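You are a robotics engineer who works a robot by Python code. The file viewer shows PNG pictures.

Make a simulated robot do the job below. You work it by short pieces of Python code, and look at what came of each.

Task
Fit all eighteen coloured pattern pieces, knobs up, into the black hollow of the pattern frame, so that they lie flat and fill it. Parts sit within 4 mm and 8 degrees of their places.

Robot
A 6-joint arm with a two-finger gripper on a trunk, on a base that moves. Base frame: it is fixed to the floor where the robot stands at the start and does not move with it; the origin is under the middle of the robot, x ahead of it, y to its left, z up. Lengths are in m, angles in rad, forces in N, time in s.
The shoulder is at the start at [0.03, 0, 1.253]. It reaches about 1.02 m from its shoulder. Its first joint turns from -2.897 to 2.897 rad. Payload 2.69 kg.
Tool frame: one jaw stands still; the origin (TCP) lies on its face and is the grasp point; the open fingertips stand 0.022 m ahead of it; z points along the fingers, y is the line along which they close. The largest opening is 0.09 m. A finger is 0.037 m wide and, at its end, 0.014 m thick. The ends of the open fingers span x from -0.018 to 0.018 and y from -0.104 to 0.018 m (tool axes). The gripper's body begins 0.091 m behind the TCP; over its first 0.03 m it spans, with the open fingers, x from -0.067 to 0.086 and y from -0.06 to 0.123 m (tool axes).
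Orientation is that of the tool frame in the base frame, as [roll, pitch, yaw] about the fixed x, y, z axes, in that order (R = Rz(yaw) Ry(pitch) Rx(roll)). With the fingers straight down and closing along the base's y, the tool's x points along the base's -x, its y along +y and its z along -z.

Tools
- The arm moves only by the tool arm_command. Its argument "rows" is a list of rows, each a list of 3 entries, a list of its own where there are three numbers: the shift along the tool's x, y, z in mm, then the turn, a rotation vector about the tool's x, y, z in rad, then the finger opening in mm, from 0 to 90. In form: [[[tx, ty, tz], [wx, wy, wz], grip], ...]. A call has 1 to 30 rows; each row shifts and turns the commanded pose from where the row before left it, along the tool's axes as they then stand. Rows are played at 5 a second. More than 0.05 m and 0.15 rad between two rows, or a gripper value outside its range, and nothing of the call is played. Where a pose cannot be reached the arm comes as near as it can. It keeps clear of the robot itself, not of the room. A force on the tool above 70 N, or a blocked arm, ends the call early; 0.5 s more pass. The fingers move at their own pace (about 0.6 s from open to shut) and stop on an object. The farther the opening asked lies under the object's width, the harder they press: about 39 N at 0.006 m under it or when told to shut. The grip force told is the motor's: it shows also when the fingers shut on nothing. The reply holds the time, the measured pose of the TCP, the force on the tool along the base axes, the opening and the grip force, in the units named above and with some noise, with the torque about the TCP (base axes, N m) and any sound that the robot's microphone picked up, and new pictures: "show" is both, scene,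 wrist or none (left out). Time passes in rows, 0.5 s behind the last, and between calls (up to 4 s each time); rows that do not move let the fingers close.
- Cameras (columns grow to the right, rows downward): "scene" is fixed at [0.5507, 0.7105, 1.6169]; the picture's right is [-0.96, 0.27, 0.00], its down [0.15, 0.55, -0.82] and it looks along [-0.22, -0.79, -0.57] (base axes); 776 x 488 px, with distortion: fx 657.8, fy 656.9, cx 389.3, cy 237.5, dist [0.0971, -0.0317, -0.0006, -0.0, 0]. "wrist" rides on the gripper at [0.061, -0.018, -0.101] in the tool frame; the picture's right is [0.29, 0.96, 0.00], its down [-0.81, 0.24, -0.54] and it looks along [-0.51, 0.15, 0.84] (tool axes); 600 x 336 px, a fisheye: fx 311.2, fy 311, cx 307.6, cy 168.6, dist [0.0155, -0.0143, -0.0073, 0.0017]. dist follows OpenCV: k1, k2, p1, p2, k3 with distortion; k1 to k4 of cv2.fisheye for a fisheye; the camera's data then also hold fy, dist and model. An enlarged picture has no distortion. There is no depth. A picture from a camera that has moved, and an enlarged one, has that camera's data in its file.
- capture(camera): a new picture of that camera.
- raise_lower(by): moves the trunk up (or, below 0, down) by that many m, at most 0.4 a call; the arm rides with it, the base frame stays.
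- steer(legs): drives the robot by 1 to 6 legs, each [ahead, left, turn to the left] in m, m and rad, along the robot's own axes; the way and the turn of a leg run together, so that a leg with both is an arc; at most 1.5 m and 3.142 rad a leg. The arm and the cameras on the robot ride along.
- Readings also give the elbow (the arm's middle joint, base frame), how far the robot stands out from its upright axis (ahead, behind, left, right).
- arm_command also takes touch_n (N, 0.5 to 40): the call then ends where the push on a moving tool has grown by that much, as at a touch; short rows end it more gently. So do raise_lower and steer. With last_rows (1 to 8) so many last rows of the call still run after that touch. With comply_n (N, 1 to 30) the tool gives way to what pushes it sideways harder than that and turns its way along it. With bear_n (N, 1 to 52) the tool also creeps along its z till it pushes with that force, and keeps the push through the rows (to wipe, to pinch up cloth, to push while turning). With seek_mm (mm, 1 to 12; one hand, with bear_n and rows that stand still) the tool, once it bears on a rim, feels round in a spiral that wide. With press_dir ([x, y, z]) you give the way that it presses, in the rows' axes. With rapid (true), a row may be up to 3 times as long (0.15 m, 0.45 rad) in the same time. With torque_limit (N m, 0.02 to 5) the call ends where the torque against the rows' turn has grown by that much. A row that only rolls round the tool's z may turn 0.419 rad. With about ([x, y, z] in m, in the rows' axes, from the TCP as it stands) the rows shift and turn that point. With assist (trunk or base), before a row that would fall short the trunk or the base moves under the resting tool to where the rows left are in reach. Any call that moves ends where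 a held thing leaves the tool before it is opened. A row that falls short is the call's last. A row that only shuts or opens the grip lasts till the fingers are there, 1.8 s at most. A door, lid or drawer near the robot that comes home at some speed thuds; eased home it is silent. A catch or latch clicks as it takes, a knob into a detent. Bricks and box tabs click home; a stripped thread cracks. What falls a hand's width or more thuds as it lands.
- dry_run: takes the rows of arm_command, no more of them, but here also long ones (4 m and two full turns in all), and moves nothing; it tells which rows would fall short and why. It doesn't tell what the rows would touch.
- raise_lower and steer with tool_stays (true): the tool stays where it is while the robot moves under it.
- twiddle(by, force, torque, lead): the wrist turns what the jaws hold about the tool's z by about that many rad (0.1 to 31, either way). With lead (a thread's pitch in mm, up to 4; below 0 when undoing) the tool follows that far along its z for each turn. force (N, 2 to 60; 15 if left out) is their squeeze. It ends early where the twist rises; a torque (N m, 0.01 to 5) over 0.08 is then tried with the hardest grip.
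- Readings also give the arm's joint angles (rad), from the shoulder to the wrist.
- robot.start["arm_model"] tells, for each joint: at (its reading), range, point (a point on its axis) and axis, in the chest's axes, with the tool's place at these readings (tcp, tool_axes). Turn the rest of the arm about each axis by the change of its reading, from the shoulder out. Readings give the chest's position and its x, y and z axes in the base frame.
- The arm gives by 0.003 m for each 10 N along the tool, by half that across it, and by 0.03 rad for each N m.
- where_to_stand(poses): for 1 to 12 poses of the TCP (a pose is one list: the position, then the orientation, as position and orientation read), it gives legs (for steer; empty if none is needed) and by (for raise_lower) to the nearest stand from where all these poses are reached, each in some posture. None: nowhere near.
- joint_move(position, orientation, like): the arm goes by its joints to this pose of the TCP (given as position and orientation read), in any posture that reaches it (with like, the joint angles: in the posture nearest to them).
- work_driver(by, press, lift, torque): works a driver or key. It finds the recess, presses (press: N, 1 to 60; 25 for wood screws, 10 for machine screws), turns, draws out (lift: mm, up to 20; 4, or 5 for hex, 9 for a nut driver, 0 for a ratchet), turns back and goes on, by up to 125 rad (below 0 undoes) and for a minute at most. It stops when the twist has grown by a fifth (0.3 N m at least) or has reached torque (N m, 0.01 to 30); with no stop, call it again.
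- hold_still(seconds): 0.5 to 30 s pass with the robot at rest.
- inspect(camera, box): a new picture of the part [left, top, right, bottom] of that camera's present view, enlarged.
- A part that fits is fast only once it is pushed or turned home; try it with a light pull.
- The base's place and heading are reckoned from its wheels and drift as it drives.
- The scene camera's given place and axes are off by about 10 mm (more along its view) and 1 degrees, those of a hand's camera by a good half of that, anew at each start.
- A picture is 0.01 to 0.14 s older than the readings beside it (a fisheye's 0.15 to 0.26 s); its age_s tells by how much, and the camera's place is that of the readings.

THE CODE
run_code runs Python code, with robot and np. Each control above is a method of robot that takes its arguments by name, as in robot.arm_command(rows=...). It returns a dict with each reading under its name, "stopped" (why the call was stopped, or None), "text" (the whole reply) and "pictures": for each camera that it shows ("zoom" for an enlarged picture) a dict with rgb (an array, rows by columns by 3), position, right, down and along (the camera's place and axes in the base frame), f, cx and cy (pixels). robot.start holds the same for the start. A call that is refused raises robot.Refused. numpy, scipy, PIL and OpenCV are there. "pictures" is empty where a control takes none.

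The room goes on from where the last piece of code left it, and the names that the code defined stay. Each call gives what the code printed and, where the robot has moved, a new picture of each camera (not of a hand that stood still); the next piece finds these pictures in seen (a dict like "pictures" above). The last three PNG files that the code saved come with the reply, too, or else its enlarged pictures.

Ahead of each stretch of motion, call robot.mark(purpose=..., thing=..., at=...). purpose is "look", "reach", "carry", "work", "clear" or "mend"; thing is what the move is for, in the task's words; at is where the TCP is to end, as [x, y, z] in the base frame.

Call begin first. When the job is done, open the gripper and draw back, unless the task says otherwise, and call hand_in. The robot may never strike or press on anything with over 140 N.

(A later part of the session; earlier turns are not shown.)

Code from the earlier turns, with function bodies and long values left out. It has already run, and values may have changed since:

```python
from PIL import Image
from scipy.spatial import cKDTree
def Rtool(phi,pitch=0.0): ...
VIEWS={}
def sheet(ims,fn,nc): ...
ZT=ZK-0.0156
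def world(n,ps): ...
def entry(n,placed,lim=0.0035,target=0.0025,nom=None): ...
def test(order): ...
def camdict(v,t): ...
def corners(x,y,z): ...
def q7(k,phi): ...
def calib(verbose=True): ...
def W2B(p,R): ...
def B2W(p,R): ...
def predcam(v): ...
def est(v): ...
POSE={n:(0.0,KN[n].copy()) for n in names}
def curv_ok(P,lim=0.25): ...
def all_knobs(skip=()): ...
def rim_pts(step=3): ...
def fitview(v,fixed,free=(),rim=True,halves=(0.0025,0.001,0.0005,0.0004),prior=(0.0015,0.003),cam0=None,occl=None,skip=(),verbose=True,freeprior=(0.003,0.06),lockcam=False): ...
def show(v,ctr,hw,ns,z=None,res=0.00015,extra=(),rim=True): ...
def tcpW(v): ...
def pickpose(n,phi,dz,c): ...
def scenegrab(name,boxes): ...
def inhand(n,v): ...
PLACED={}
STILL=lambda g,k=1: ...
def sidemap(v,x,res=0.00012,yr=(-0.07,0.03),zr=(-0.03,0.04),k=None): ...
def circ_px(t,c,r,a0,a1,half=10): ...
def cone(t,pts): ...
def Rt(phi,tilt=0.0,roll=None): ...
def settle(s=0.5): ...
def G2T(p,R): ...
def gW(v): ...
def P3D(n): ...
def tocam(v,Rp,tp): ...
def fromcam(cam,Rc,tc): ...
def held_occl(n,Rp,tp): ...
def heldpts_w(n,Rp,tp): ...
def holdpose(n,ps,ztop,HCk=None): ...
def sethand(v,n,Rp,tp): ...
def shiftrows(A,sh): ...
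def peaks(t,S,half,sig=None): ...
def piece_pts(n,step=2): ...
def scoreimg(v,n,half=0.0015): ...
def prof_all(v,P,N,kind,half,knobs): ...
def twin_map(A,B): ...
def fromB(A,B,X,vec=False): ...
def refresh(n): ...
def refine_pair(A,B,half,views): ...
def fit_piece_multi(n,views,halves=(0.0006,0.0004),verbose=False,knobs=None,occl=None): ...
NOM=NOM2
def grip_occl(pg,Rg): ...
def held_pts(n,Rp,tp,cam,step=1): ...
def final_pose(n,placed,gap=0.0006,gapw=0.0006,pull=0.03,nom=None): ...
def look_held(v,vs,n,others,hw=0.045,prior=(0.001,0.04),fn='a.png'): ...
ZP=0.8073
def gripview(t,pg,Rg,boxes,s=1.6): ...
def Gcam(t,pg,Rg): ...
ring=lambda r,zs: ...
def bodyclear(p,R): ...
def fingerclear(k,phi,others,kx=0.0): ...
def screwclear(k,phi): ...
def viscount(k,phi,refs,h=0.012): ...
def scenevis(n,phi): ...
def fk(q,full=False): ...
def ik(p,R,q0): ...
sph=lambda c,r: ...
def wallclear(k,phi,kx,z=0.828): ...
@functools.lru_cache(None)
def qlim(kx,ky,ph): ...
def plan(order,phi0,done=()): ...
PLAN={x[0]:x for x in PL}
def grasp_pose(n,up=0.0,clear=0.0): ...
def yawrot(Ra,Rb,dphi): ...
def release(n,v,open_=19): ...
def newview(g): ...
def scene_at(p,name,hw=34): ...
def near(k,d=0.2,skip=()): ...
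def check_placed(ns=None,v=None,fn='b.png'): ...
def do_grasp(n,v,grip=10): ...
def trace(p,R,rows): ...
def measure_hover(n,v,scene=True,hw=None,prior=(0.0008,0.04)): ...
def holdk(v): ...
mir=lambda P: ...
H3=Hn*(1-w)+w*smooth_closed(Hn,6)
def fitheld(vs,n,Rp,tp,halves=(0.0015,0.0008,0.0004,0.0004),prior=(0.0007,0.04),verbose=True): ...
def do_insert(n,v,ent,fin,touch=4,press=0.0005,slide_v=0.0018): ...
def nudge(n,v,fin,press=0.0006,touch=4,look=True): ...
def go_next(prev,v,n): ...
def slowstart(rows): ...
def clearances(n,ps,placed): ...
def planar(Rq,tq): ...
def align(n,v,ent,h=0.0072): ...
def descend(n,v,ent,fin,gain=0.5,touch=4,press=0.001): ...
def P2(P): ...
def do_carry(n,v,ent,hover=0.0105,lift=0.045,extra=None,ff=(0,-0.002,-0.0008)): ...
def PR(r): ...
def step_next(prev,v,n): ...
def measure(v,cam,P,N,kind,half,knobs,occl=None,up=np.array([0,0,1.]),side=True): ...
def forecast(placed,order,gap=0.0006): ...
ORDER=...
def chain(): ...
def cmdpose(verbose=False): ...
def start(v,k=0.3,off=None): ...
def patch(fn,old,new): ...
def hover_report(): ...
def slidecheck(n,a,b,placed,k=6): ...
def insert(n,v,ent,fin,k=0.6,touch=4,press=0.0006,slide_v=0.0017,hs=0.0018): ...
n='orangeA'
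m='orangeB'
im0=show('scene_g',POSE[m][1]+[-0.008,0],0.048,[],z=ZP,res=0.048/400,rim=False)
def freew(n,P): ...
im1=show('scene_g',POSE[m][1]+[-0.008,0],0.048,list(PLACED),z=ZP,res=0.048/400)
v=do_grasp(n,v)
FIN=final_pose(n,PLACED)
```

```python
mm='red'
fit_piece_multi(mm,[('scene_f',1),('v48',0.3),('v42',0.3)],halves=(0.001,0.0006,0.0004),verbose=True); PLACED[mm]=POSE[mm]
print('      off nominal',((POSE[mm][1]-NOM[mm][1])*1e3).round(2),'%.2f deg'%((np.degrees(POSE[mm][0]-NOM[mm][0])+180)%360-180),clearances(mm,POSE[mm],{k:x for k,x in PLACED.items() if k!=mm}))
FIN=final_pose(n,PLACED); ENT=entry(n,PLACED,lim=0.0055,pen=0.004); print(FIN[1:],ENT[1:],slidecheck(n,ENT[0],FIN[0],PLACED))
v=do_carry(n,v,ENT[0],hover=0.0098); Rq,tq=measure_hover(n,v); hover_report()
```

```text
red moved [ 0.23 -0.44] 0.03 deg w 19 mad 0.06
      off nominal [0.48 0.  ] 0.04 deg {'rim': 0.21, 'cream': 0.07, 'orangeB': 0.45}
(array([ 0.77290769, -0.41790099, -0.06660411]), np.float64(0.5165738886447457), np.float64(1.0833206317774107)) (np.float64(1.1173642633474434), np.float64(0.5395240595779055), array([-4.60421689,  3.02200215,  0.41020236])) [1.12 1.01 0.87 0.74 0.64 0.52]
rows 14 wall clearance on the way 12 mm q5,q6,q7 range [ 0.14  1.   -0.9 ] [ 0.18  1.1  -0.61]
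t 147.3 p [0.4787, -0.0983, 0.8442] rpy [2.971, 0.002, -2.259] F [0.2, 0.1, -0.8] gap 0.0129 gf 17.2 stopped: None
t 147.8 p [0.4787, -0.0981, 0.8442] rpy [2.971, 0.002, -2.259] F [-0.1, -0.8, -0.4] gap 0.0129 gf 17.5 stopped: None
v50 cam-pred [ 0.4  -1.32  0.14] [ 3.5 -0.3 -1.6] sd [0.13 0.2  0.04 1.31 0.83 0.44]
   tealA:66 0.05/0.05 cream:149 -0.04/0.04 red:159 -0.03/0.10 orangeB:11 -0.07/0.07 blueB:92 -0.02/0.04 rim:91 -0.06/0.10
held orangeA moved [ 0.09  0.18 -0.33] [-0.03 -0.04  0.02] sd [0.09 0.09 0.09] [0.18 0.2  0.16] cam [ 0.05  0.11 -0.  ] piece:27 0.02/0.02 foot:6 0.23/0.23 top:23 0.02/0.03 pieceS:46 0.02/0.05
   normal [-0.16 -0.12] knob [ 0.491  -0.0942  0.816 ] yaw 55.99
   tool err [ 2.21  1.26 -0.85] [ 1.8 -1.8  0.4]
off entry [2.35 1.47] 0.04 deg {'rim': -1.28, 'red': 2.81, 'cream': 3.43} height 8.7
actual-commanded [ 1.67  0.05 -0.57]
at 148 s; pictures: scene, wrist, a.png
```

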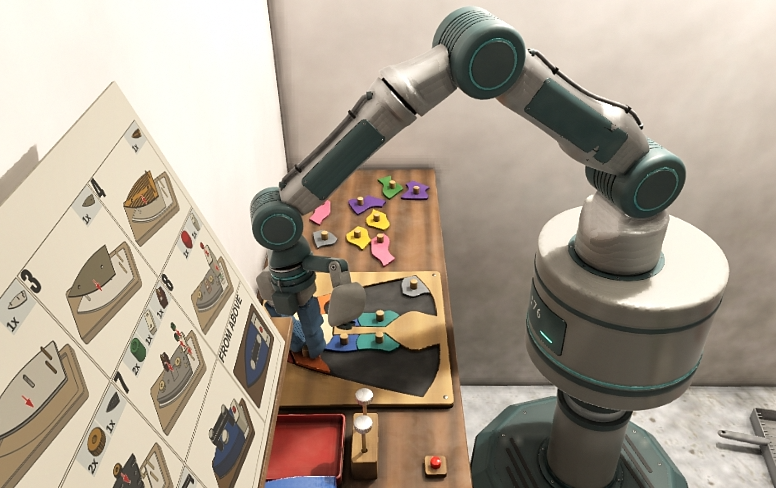

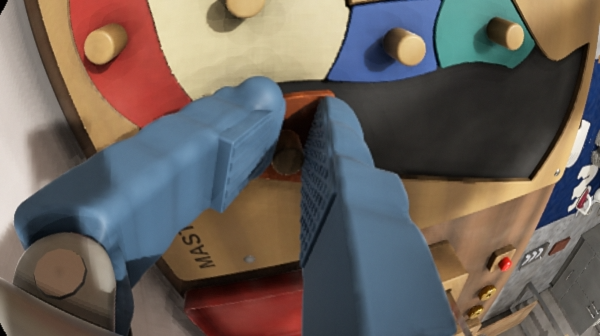

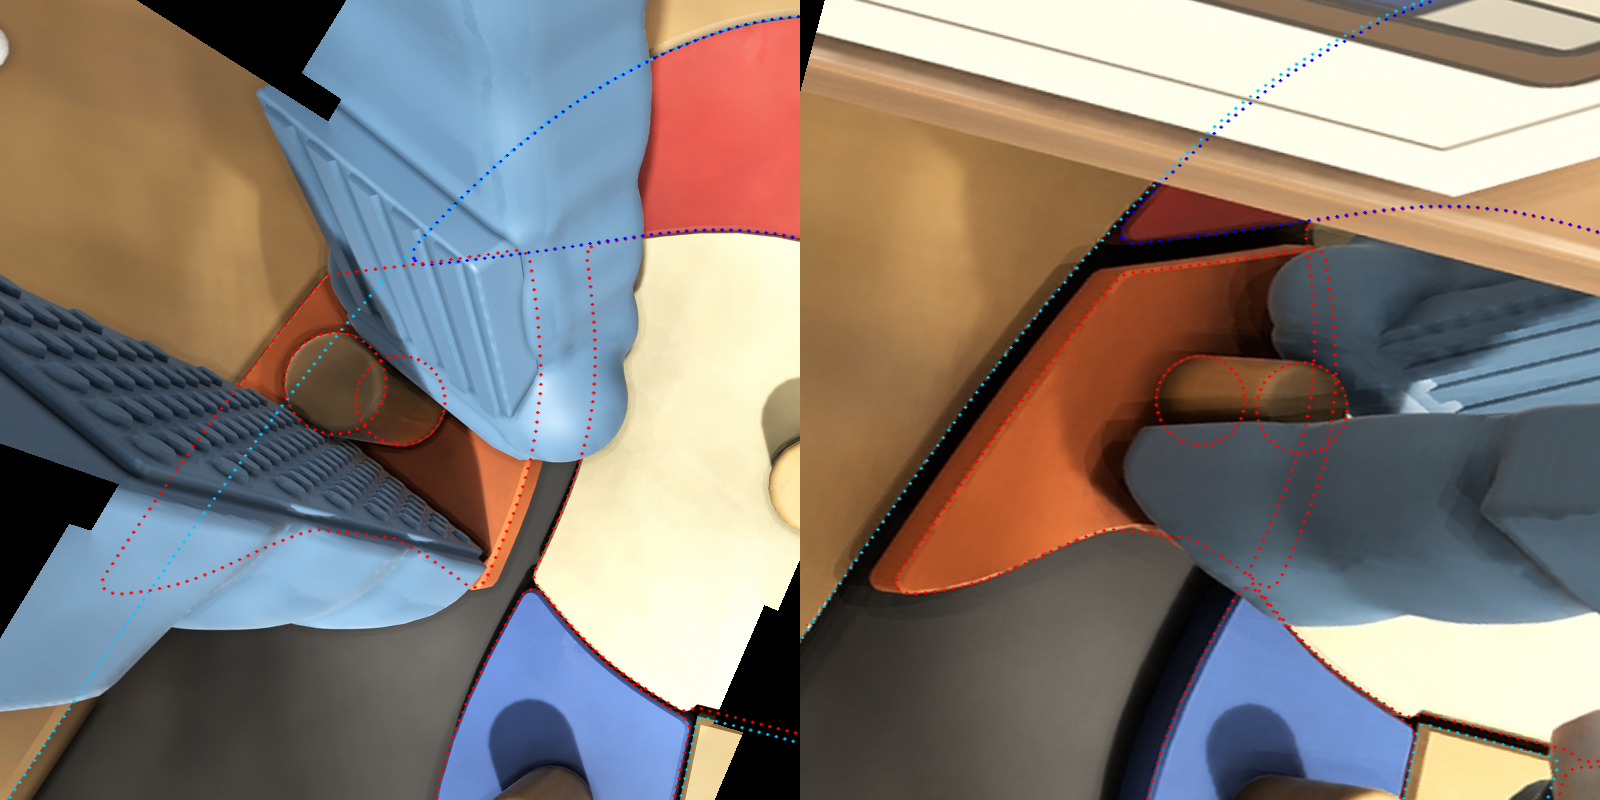

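```python
patch('path_rows','((RR.T@(pn-pp))*1e3).tolist()','((RR.T@(pn-pp))*1e3*CAL["Y"][2]).tolist()')
patch('do_carry','start(v,0);','start(v,0,off=np.array([0.0003,0.0003,-0.0003]));')
v=align(n,v,ENT[0],h=0.0075); pc,Rc=B2W(*cmdpose()); print('actual-commanded',((tcpW(v)[0]-pc)*1e3).round(2))
```

```text
t 148.5 p [0.4775, -0.1008, 0.8426] rpy [2.971, 0.002, -2.259] F [0.1, -1.5, 0.6] gap 0.0129 gf 17.6 stopped: None
t 149.0 p [0.4776, -0.1007, 0.8427] rpy [2.971, 0.002, -2.259] F [0.1, -0.9, 0.4] gap 0.0129 gf 17.6 stopped: None
v51 cam-pred [0.02 0.1  0.4 ] [ 3.7  0.6 -0.9] sd [0.13 0.19 0.04 1.24 0.8  0.45]
   tealA:65 0.06/0.06 cream:145 -0.05/0.05 red:157 -0.02/0.10 orangeB:11 -0.08/0.08 blueB:99 -0.02/0.04 rim:95 -0.03/0.08
held orangeA moved [ 0.    0.01 -0.03] [-0.02  0.03 -0.04] sd [0.08 0.09 0.09] [0.18 0.2  0.16] cam [ 0.04  0.07 -0.  ] piece:27 0.02/0.02 foot:9 0.24/0.24 top:22 0.03/0.03 pieceS:49 0.01/0.05
   normal [-0.13 -0.12] knob [ 0.4888 -0.0955  0.8154] yaw 55.95
   tool err [0.04 0.11 0.53] [ 2.  -2.6  0.8]
   off entry [0.12 0.17] 0.00 deg height 8.0..8.1 clearances {'rim': 1.1, 'red': 5.2, 'cream': 1.38}
actual-commanded [0.74 0.13 0.35]
at 149 s; pictures: scene, wrist, a.png
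```

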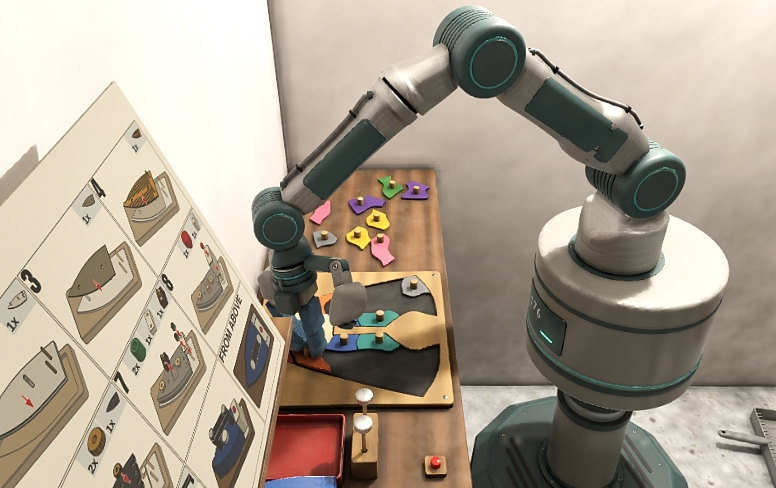

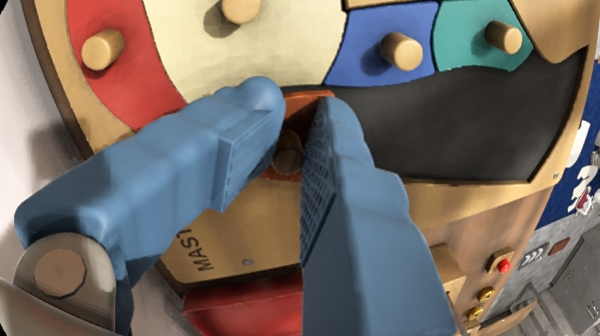

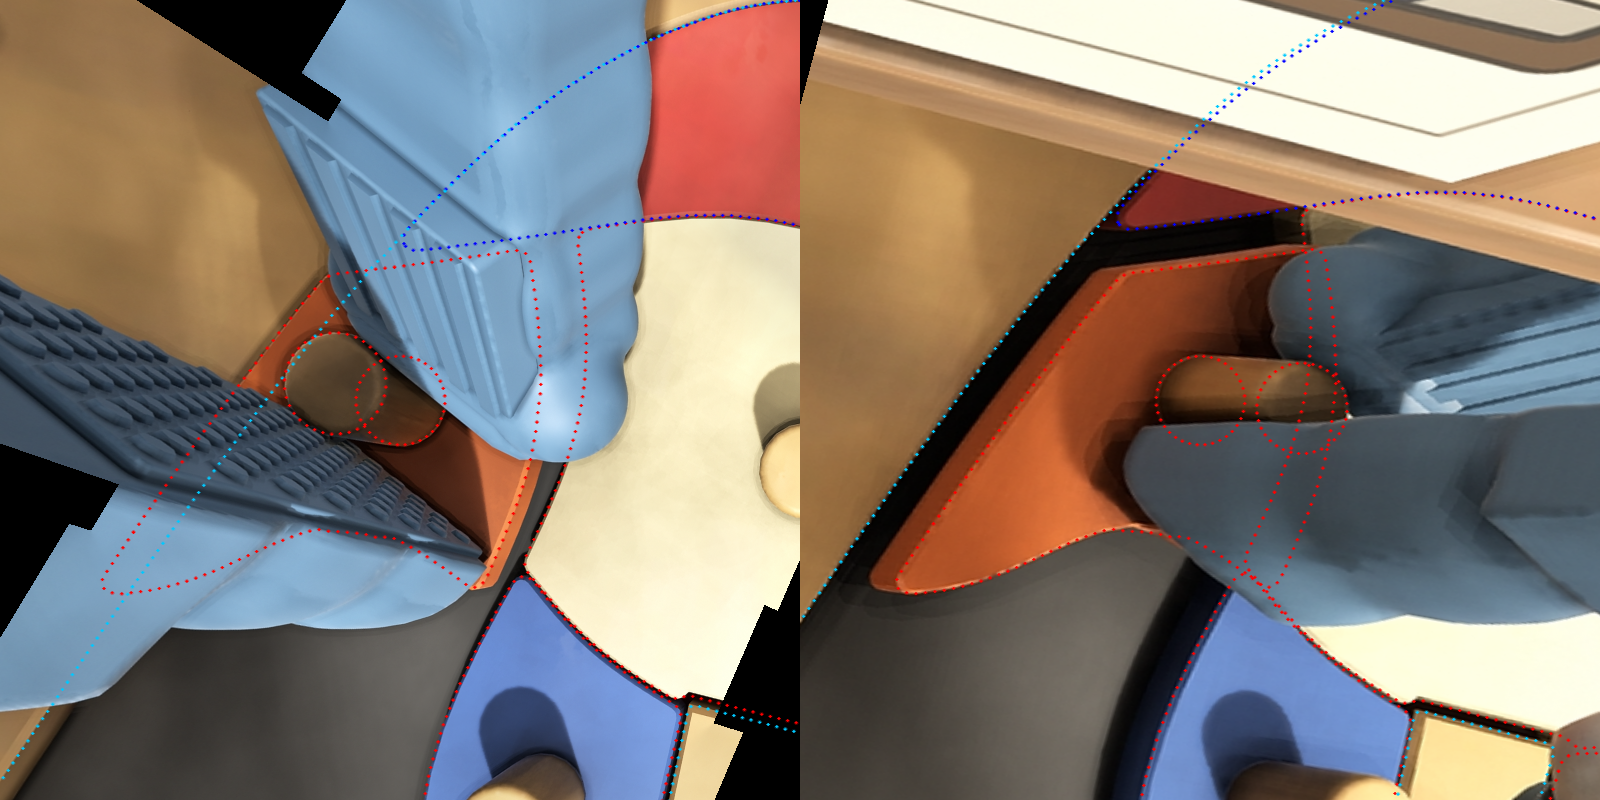

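```python
def lead(ent,fin,d):
    u=fin[1]-ent[1]; return (fin[0],fin[1]+u/np.linalg.norm(u)*d)
v=insert(n,v,ENT[0],lead(ENT[0],FIN[0],0.0006),k=0.6)
```

```text
t 151.2 p [0.4819, -0.105, 0.8348] rpy [2.969, 0.0, -2.278] F [-0.8, -0.4, 0.1] gap 0.0129 gf 17.4 stopped: None
t 151.7 p [0.482, -0.1047, 0.8348] rpy [2.969, 0.0, -2.278] F [-0.9, -0.7, 0.2] gap 0.0129 gf 18.1 stopped: None
v52 cam-pred [ 0.39  0.21 -0.09] [ 2.6 -0.8 -0.8] sd [0.12 0.18 0.04 1.21 0.8  0.44]
   tealA:54 0.05/0.05 cream:122 -0.04/0.04 red:152 -0.01/0.06 orangeB:22 0.14/0.14 blueB:84 -0.01/0.04 rim:88 -0.01/0.09
held orangeA moved [ 0.05  0.1  -0.1 ] [ 0.16 -0.05  0.04] sd [0.08 0.09 0.09] [0.18 0.2  0.16] cam [ 0.03  0.07 -0.  ] piece:27 0.03/0.03 foot:6 0.24/0.24 top:22 0.02/0.03 pieceS:52 0.02/0.05
   normal [-0.1  -0.29] knob [ 0.4941 -0.0992  0.8071] yaw 54.96
   tool err [-0.53  0.11  0.46] [ 1.8 -0.7 -2.8]
   FINAL off aim [-0.45  0.21] -0.12 deg top above seated level -0.30..0.01 mm {'rim': 0.56, 'red': 0.58, 'cream': 0.48} off nominal [ 0.83 -0.53]
actual-commanded [-0.15  0.22  0.75]
at 152 s; pictures: scene, wrist, a.png
```

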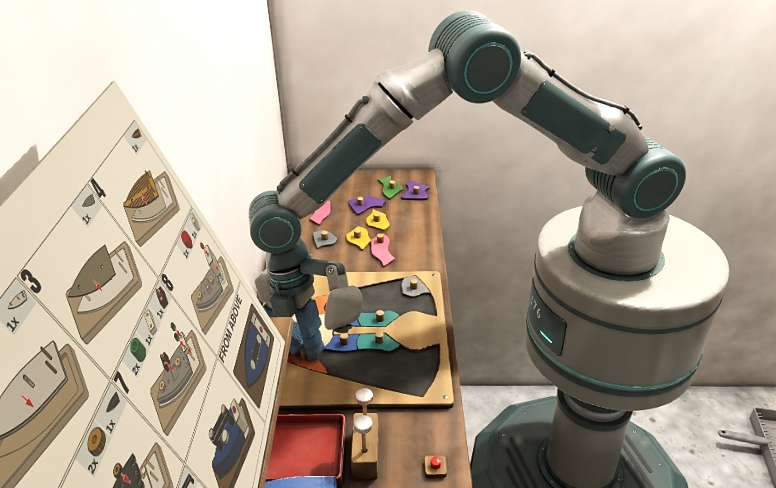

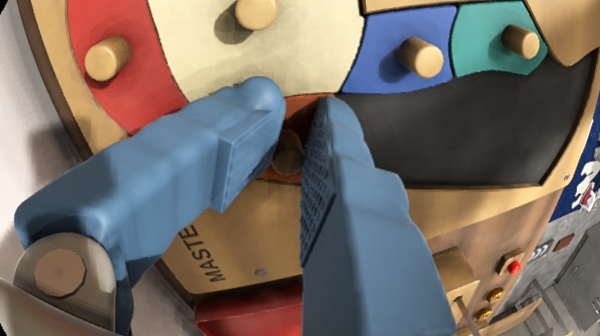

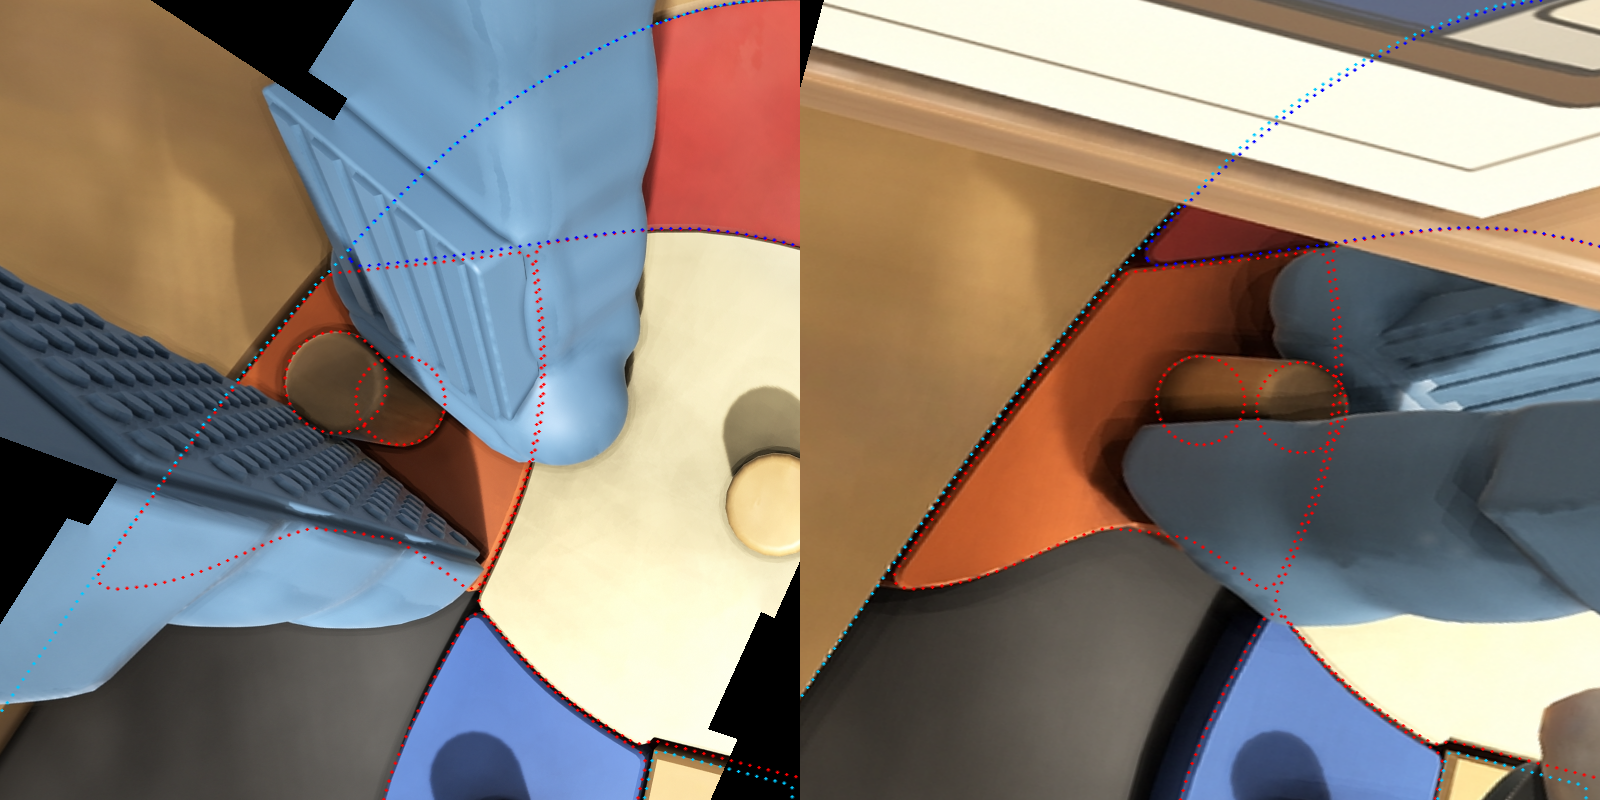

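```python
v=step_next('orangeA',v,'yellowA'); n='yellowA'
```

```text
t 152.7 p [0.4816, -0.1046, 0.835] rpy [2.969, 0.0, -2.278] F [0.2, 0.3, -0.5] gap 0.0188 gf 0.0 stopped: None
rows 14 detour 0 wall clearance 37 q5,q6,q7 [ 0.01  0.9  -1.56] [ 0.14  1.06 -0.89]
t 156.7 p [0.2723, -0.4789, 0.8532] rpy [2.97, -0.001, -2.269] F [0.0, -0.2, 0.6] gap 0.0188 gf 0.1 stopped: None
t 157.2 p [0.2723, -0.4789, 0.8533] rpy [2.97, -0.001, -2.269] F [0.1, 1.2, 0.9] gap 0.0188 gf 0.1 stopped: None
v53 cam-pred [-0.53  0.55 -0.18] [ 0.1 -2.8 -0.2] sd [0.16 0.17 0.15 0.93 1.13 0.48]
   pinkA:63 0.06/0.08 purpleB:142 0.05/0.05 yellowA:62 -0.00/0.02 yellowB:34 0.02/0.04
he [ 0.0575 -0.0186 -0.1023] [-5.2 -0.3 10.1] Y [-2.4  2.1  1.6 -0.3  0.4 -4.9 -2.4] rms [0.41 0.54 0.4  1.41 1.08 0.88]
reach err [ 0.62  0.78 -0.13] [-3.7 -3.2  0.2]
orangeA moved [-0.08 -0.32] -0.02 deg w 73 mad 0.07
      off nominal [ 0.75 -0.85] -0.26 deg
cream moved [ 0.01 -0.2 ] -0.03 deg w 31 mad 0.05
      off nominal [ 1.14 -0.48] 0.03 deg
release shift in tool x,y [ 0.3  -0.14] {'rim': 0.86, 'red': 0.69, 'cream': 0.33}
at 157 s; pictures: scene, wrist, a.png
```

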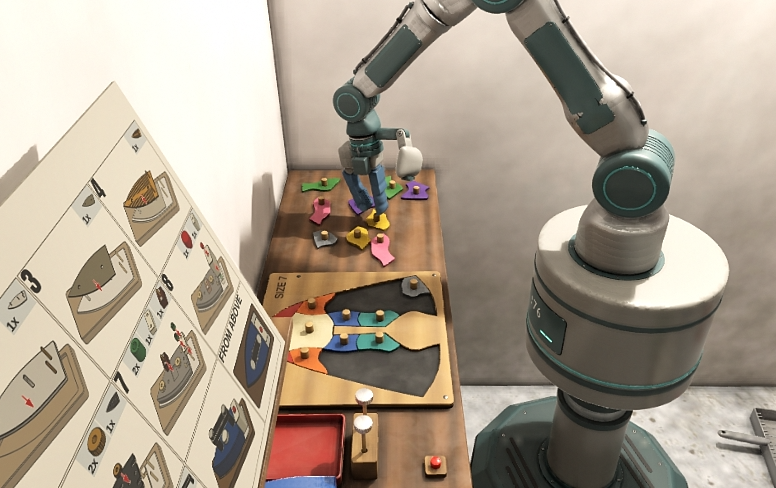

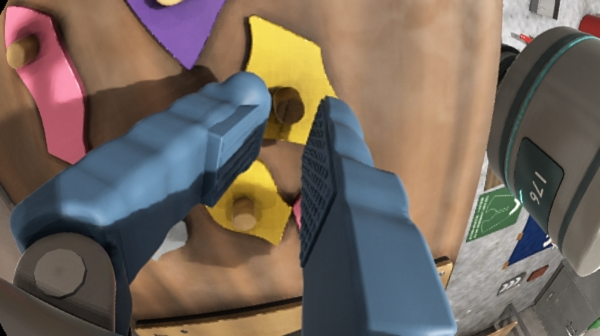

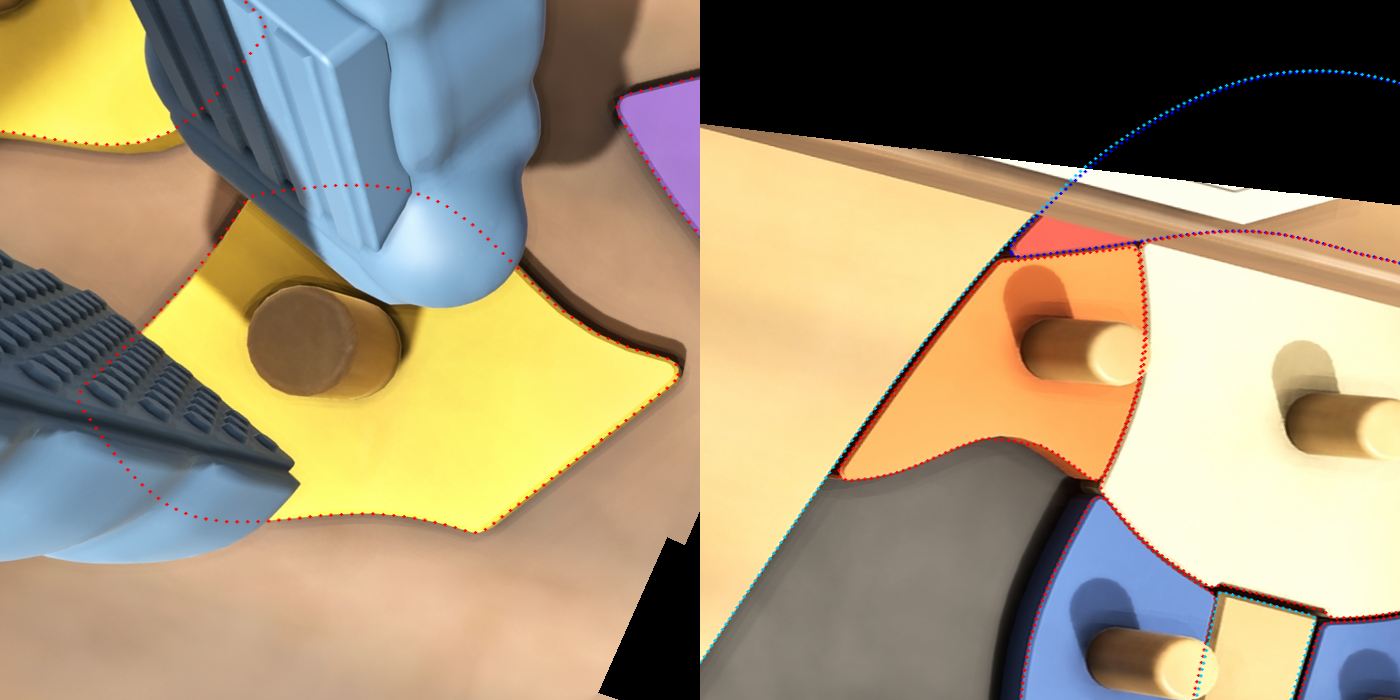

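```python
def plan_entry(n):
    F=final_pose(n,PLACED); print('final',F[1:])
    for lim,pen in ((0.0035,0.012),(0.006,0.004),(0.01,0.004)):
        E=entry(n,PLACED,lim=lim,pen=pen); print(lim,round(E[1],2),E[3].round(2),slidecheck(n,E[0],F[0],PLACED))
    return F
v=do_grasp(n,v); FIN=plan_entry(n)
```

```text
t 159.1 p [0.2702, -0.476, 0.8279] rpy [2.963, -0.001, -2.269] F [0.1, -1.0, 0.8] gap 0.0132 gf 22.8 stopped: None
t 159.6 p [0.2703, -0.4763, 0.8283] rpy [2.963, -0.001, -2.269] F [-0.4, 0.0, 0.2] gap 0.0132 gf 22.7 stopped: None
v54 cam-pred [ 0.13  0.7  -0.34] [ 1.1 -2.6 -0.1] sd [0.14 0.18 0.15 1.2  1.19 0.6 ]
   pinkA:35 0.06/0.06 purpleB:150 0.04/0.05 yellowB:21 -0.00/0.03 pinkB:2 0.21/0.21
held yellowA moved [0.08 0.37 0.01] [ 0.32  0.54 -0.26] sd [0.07 0.1  0.16] [0.27 0.38 0.1 ] cam [-0.04 -0.01  0.04] piece:82 -0.02/0.03 foot:14 0.08/0.08 top:18 0.03/0.03 pieceS:22 0.08/0.11
   foot [ 1.12 -4.33 25.64] normal in level frame [-0.1  -0.62] z 0.8014 tool err [ 1.11  0.91 -0.38]
final (array([ 0.79617123, -0.17716044,  0.0018957 ]), np.float64(0.3213770154190547), np.float64(1.6629170909080757))
0.0035 1.04 [-3.03  1.84  1.13] [1.04 0.94 0.8  0.64 0.51 0.32]
0.006 1.43 [-5.29  2.94  1.72] [1.43 1.24 1.05 0.8  0.57 0.32]
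0.01 2.14 [-8.87  4.67  2.61] [2.14 1.75 1.43 1.05 0.69 0.32]
at 160 s; pictures: scene, wrist, a.png
```

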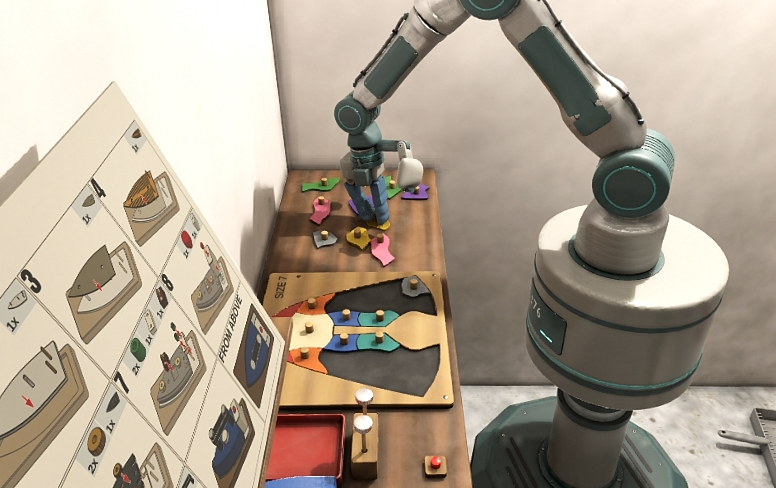

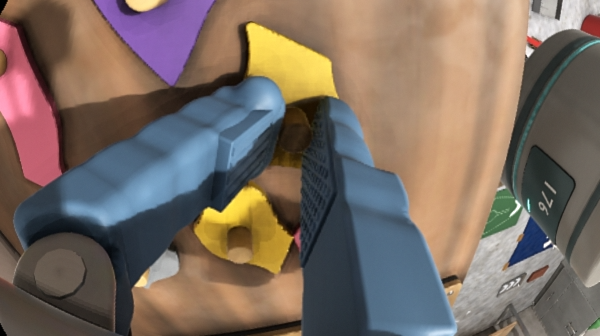

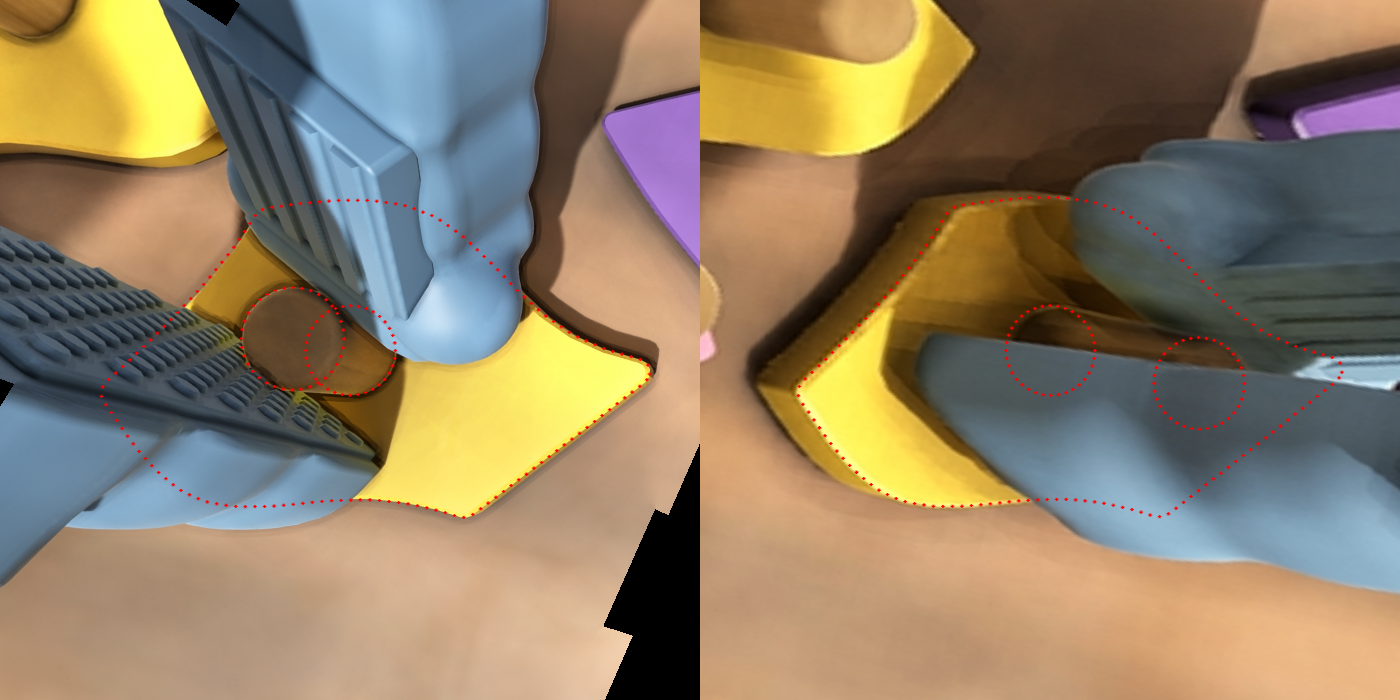

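```python
ENT=entry(n,PLACED,lim=0.01,pen=0.004)
v=do_carry(n,v,ENT[0],hover=0.0098); Rq,tq=measure_hover(n,v); hover_report()
```

```text
rows 24 wall clearance on the way 59 mm q5,q6,q7 range [-0.16  0.51 -1.56] [0.28 0.93 2.2 ]
t 165.5 p [0.4354, -0.0715, 0.8429] rpy [2.978, 0.008, 1.282] F [-0.7, 0.0, -1.0] gap 0.0132 gf 22.7 stopped: None
t 166.0 p [0.4355, -0.0715, 0.8428] rpy [2.978, 0.01, 1.282] F [-0.8, -0.5, 0.1] gap 0.0132 gf 22.7 stopped: None
v55 cam-pred [0.58 0.   0.74] [ 1.   0.5 -1. ] sd [0.17 0.18 0.12 1.12 0.84 0.39]
   blueA:18 -0.02/0.02 cream:11 -0.11/0.11 tealB:4 0.09/0.09 orangeA:45 0.02/0.07 red:31 -0.02/0.05 blueB:8 -0.03/0.04 rim:174 0.01/0.04
held yellowA moved [ 0.06 -0.1  -0.18] [ 0.16  0.03 -0.04] sd [0.08 0.09 0.13] [0.17 0.32 0.1 ] cam [ 0.08 -0.02 -0.01] piece:95 -0.00/0.02 foot:15 0.08/0.08 top:15 0.03/0.03 pieceS:14 0.04/0.15
   normal [ 0.26 -0.04] knob [ 0.4327 -0.0689  0.8173] yaw -156.89
   tool err [-1.16  0.4   0.35] [-2.1  4.2  5.5]
off entry [-1.29  0.24] 0.28 deg {'rim': 2.67, 'blueB': 2.11} height 10.0
actual-commanded [-0.81  0.7   0.08]
at 166 s; pictures: scene, wrist, a.png
```

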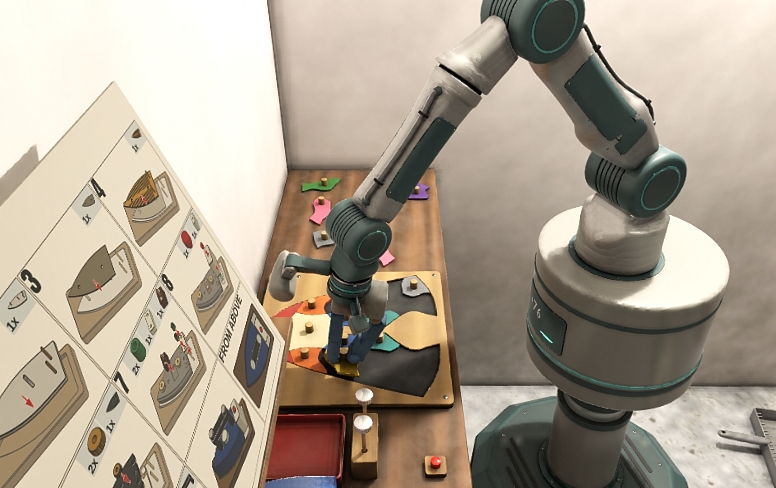

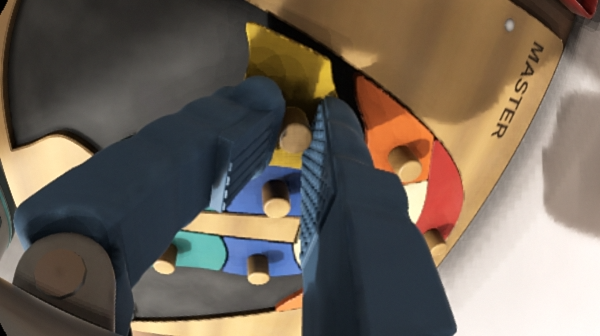

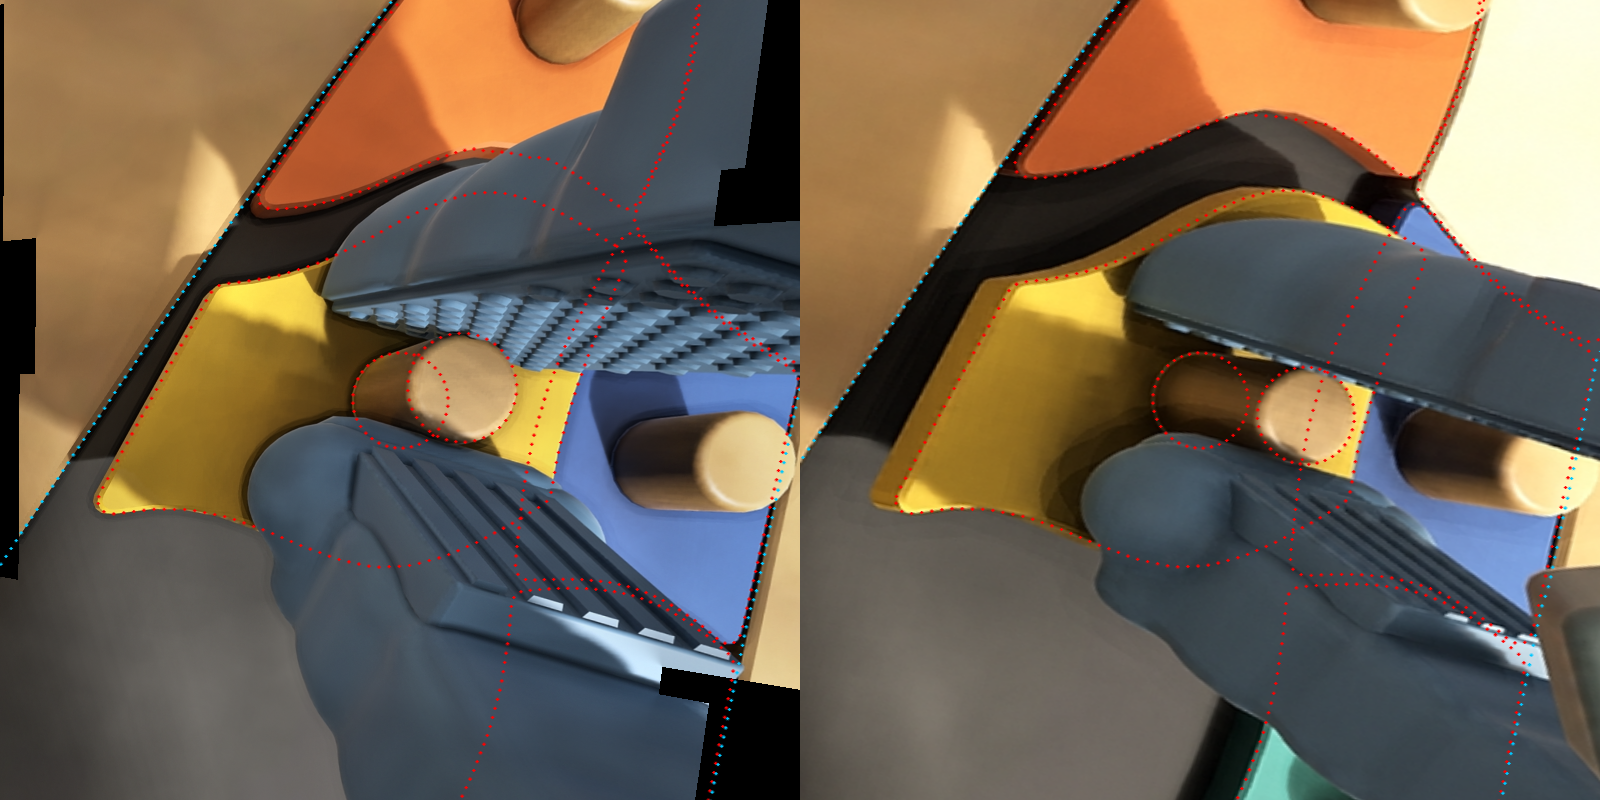

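```python
v=insert(n,v,ENT[0],lead(ENT[0],FIN[0],0.0002),k=0.4,slide_v=0.002)
```

```text
t 168.5 p [0.4467, -0.0765, 0.8342] rpy [2.968, 0.013, 1.197] F [0.0, 0.8, 1.5] gap 0.0132 gf 22.6 stopped: None
t 169.0 p [0.4468, -0.0766, 0.8341] rpy [2.968, 0.011, 1.197] F [-1.2, -0.4, 2.1] gap 0.0132 gf 22.8 stopped: None
v56 cam-pred [-0.65  0.29  0.61] [-0.2  0.1 -1.2] sd [0.2  0.2  0.15 1.28 0.97 0.45]
   blueA:9 0.01/0.03 cream:13 -0.05/0.09 orangeA:25 -0.01/0.10 red:33 -0.03/0.05 blueB:10 -0.01/0.05 rim:140 0.01/0.04
held yellowA moved [ 0.14 -0.07 -0.04] [ 0.1   0.05 -0.01] sd [0.09 0.1  0.1 ] [0.14 0.29 0.11] cam [ 0.13 -0.08  0.  ] piece:95 0.00/0.03 foot:14 0.08/0.08 top:16 -0.01/0.05 pieceS:34 -0.00/0.07
   normal [-0.22  0.19] knob [ 0.4436 -0.0737  0.8075] yaw -161.73
   tool err [-0.41  0.48  0.86] [-4.6 -4.4  2.8]
   FINAL off aim [-0.25  0.33] 0.17 deg top above seated level 0.01..0.39 mm {'rim': 0.33, 'blueB': 0.57, 'orangeA': 0.35} off nominal [0.73 0.06]
actual-commanded [-0.84  0.74  0.98]
at 169 s; pictures: scene, wrist, a.png
```

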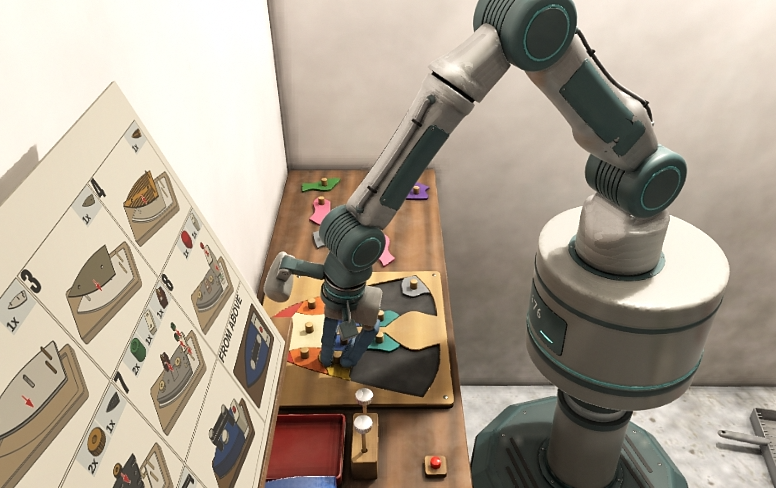

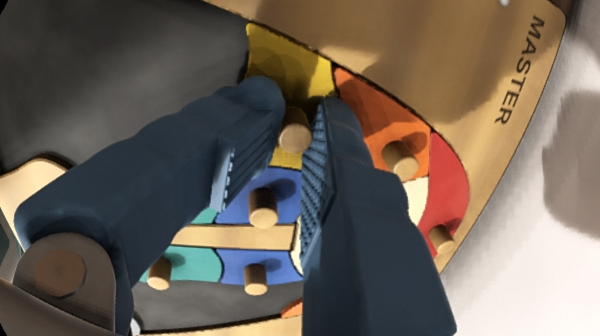

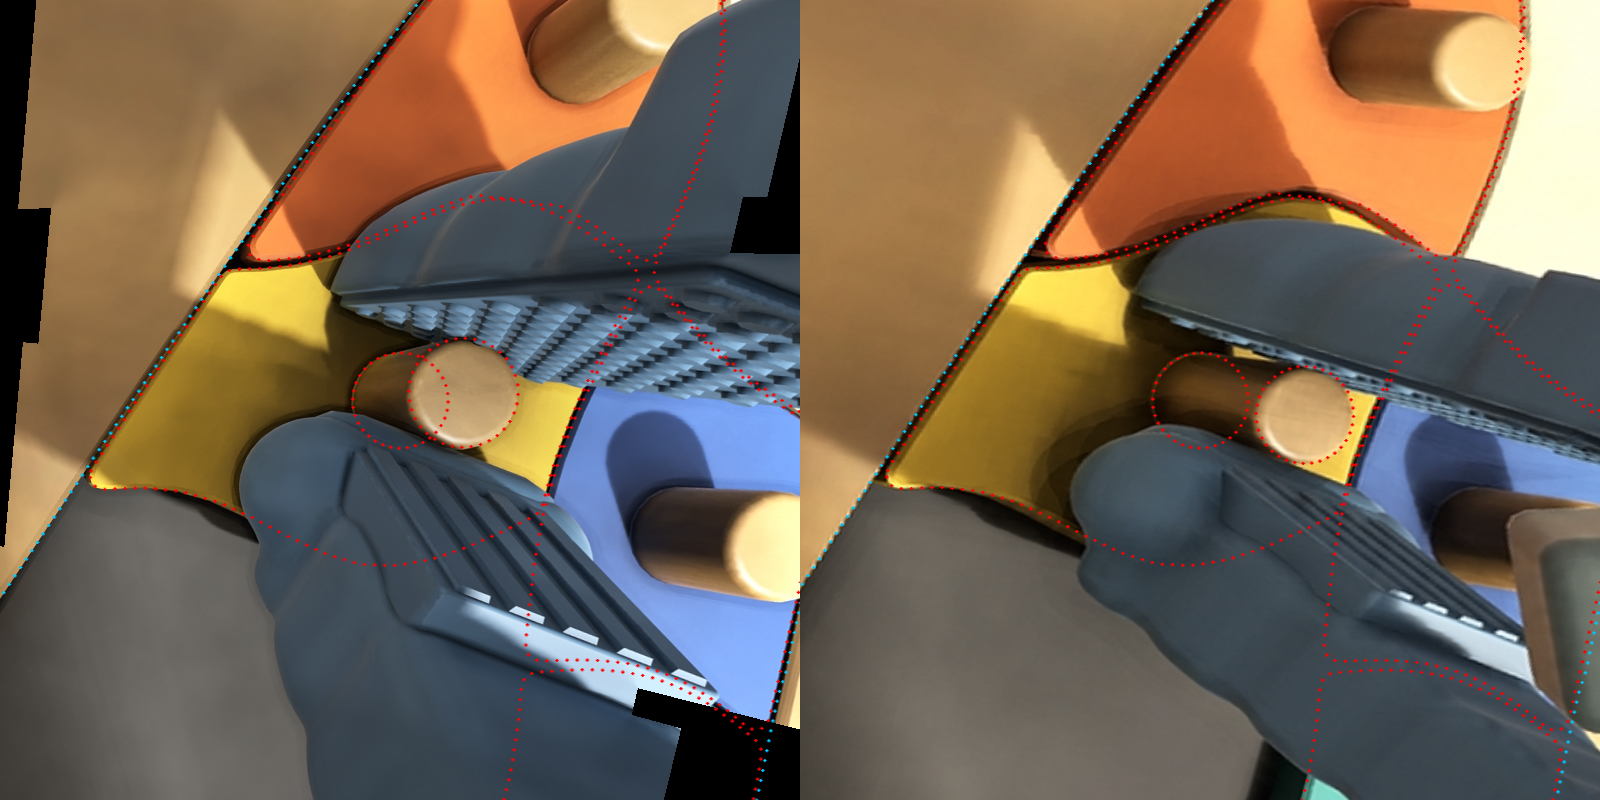

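```python
v=step_next('yellowA',v,'yellowB'); n='yellowB'
```

```text
t 169.9 p [0.4476, -0.077, 0.8344] rpy [2.968, 0.011, 1.197] F [-0.8, -0.1, 1.6] gap 0.0191 gf 0.0 stopped: None
rows 13 detour 0 wall clearance 55 q5,q6,q7 [-0.17  0.46  1.93] [-0.1   0.62  2.29]
t 173.9 p [0.3307, -0.4337, 0.8531] rpy [2.969, 0.003, 0.787] F [-0.2, 0.6, 0.0] gap 0.0191 gf 0.0 stopped: None
t 174.4 p [0.3308, -0.4335, 0.8529] rpy [2.969, 0.003, 0.787] F [-0.3, -0.8, 0.1] gap 0.0191 gf 0.1 stopped: None
v57 cam-pred [-0.24  0.34  0.56] [ 0.7 -1.3  1.9] sd [0.16 0.12 0.07 0.68 0.93 0.38]
   pinkA:28 0.03/0.03 purpleB:3 0.02/0.04 greyA:102 0.01/0.03 yellowB:65 -0.00/0.02 pinkB:117 0.02/0.03
he [ 0.0575 -0.0186 -0.1023] [-5.1 -0.4 10.1] Y [-2.3  2.1  1.6 -0.5  0.5 -4.9 -2.2] rms [0.42 0.54 0.4  1.36 1.13 0.92]
reach err [-1.2  -0.07 -0.65] [1.8 0.7 3.8]
yellowA moved [-0.28 -0.08] 0.03 deg w 127 mad 0.05
      off nominal [ 0.45 -0.02] 0.20 deg
blueB moved [ 0.02 -0.02] 0.02 deg w 51 mad 0.03
      off nominal [ 1.7  -0.16] -0.65 deg
orangeA moved [0.09 0.18] 0.31 deg w 25 mad 0.05
      off nominal [ 0.84 -0.67] 0.05 deg
release shift in tool x,y [-0.17 -0.23] {'rim': 0.55, 'blueB': 0.43, 'orangeA': 0.67}
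at 174 s; pictures: scene, wrist, a.png
```

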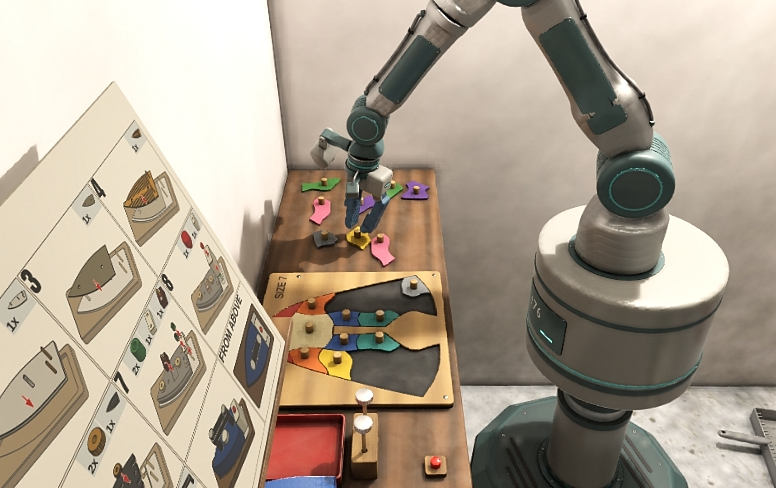

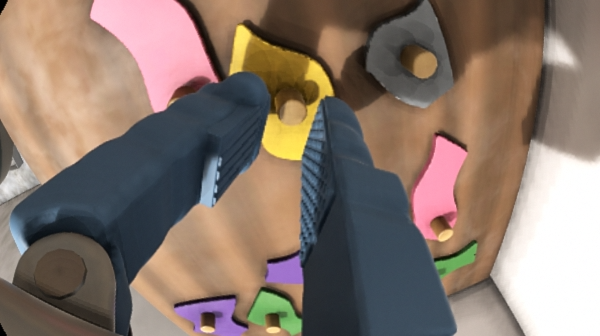

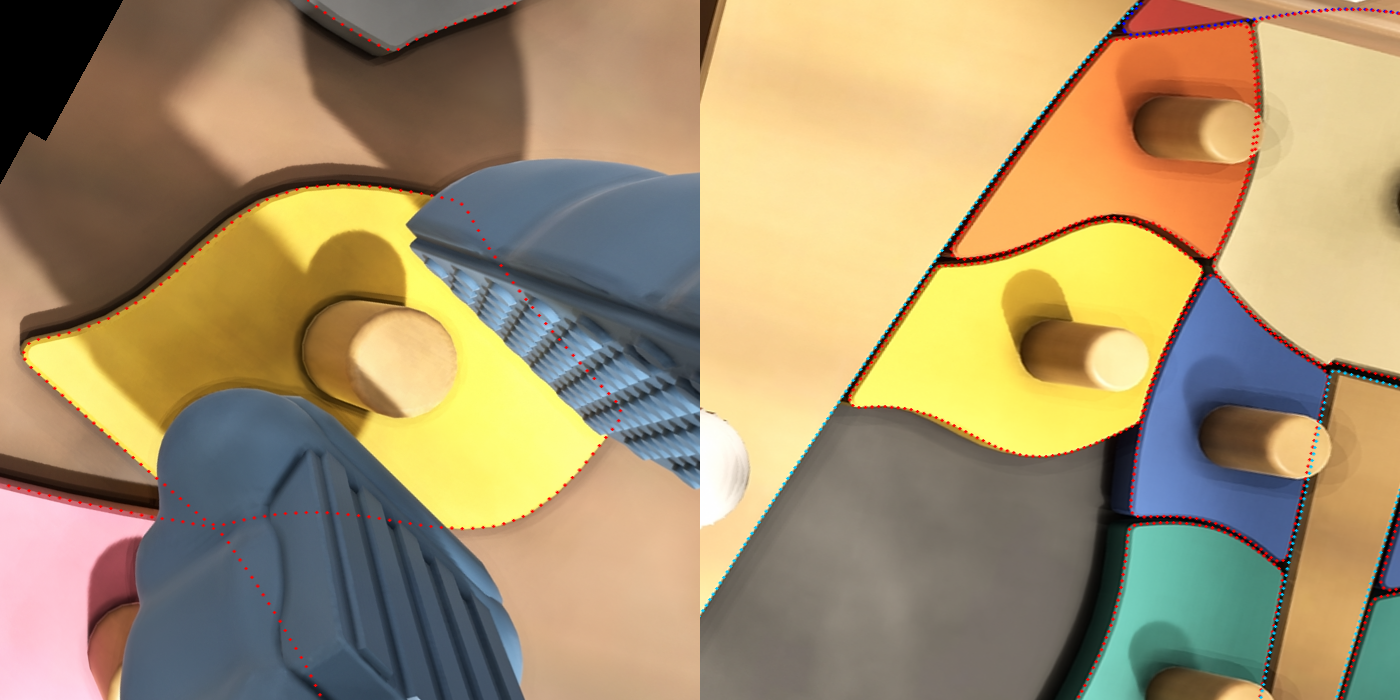

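```python
for m in ORDER[7:]: print(m,PLAN[m])
pG,RG=gW(v); Rf=Rtool(np.radians(PLAN[n][1]))
print('pink knob in level tool frame',(Rf.T@np.r_[POSE['pinkB'][1]-POSE[n][1],0]*1e3).round(1))
vs=scene_at(np.r_[POSE[n][1],ZT+0.01],'scene_h',hw=30); Image.fromarray(VIEWS[vs]['tiles'][0]['rgb']).save('a.png')
```

```text
yellowB ('yellowB', 45, 181.4, 0, (81, 111, 9, 13, 183, 120, 491))
greenB ('greenB', 130, 273.9, 0, (24, 130, 32, 7, 267, 92, 631))
greenL ('greenL', 270, 184.3, 0, (11, 153, 53, 5, 21, 165, 262))
pinkA ('pinkA', 205, 230.7, 0, (27, 161, 53, 8, 71, 110, 634))
pinkB ('pinkB', 290, 77.4, 0, (146, 127, 72, 7, 203, 97, 224))
purpleA ('purpleA', 80, 180.4, 0, (69, 259, 102, 5, 171, 124, 538))
greyA ('greyA', 170, 308.9, 0, (57, 205, 107, 47, 76, 216, 301))
purpleB ('purpleB', 290, 81.2, 0, (99, 197, 1000, 19, 114, 98, 583))
pink knob in level tool frame [ -9.2 -52.    0. ]
at 174 s; pictures: a.png
```

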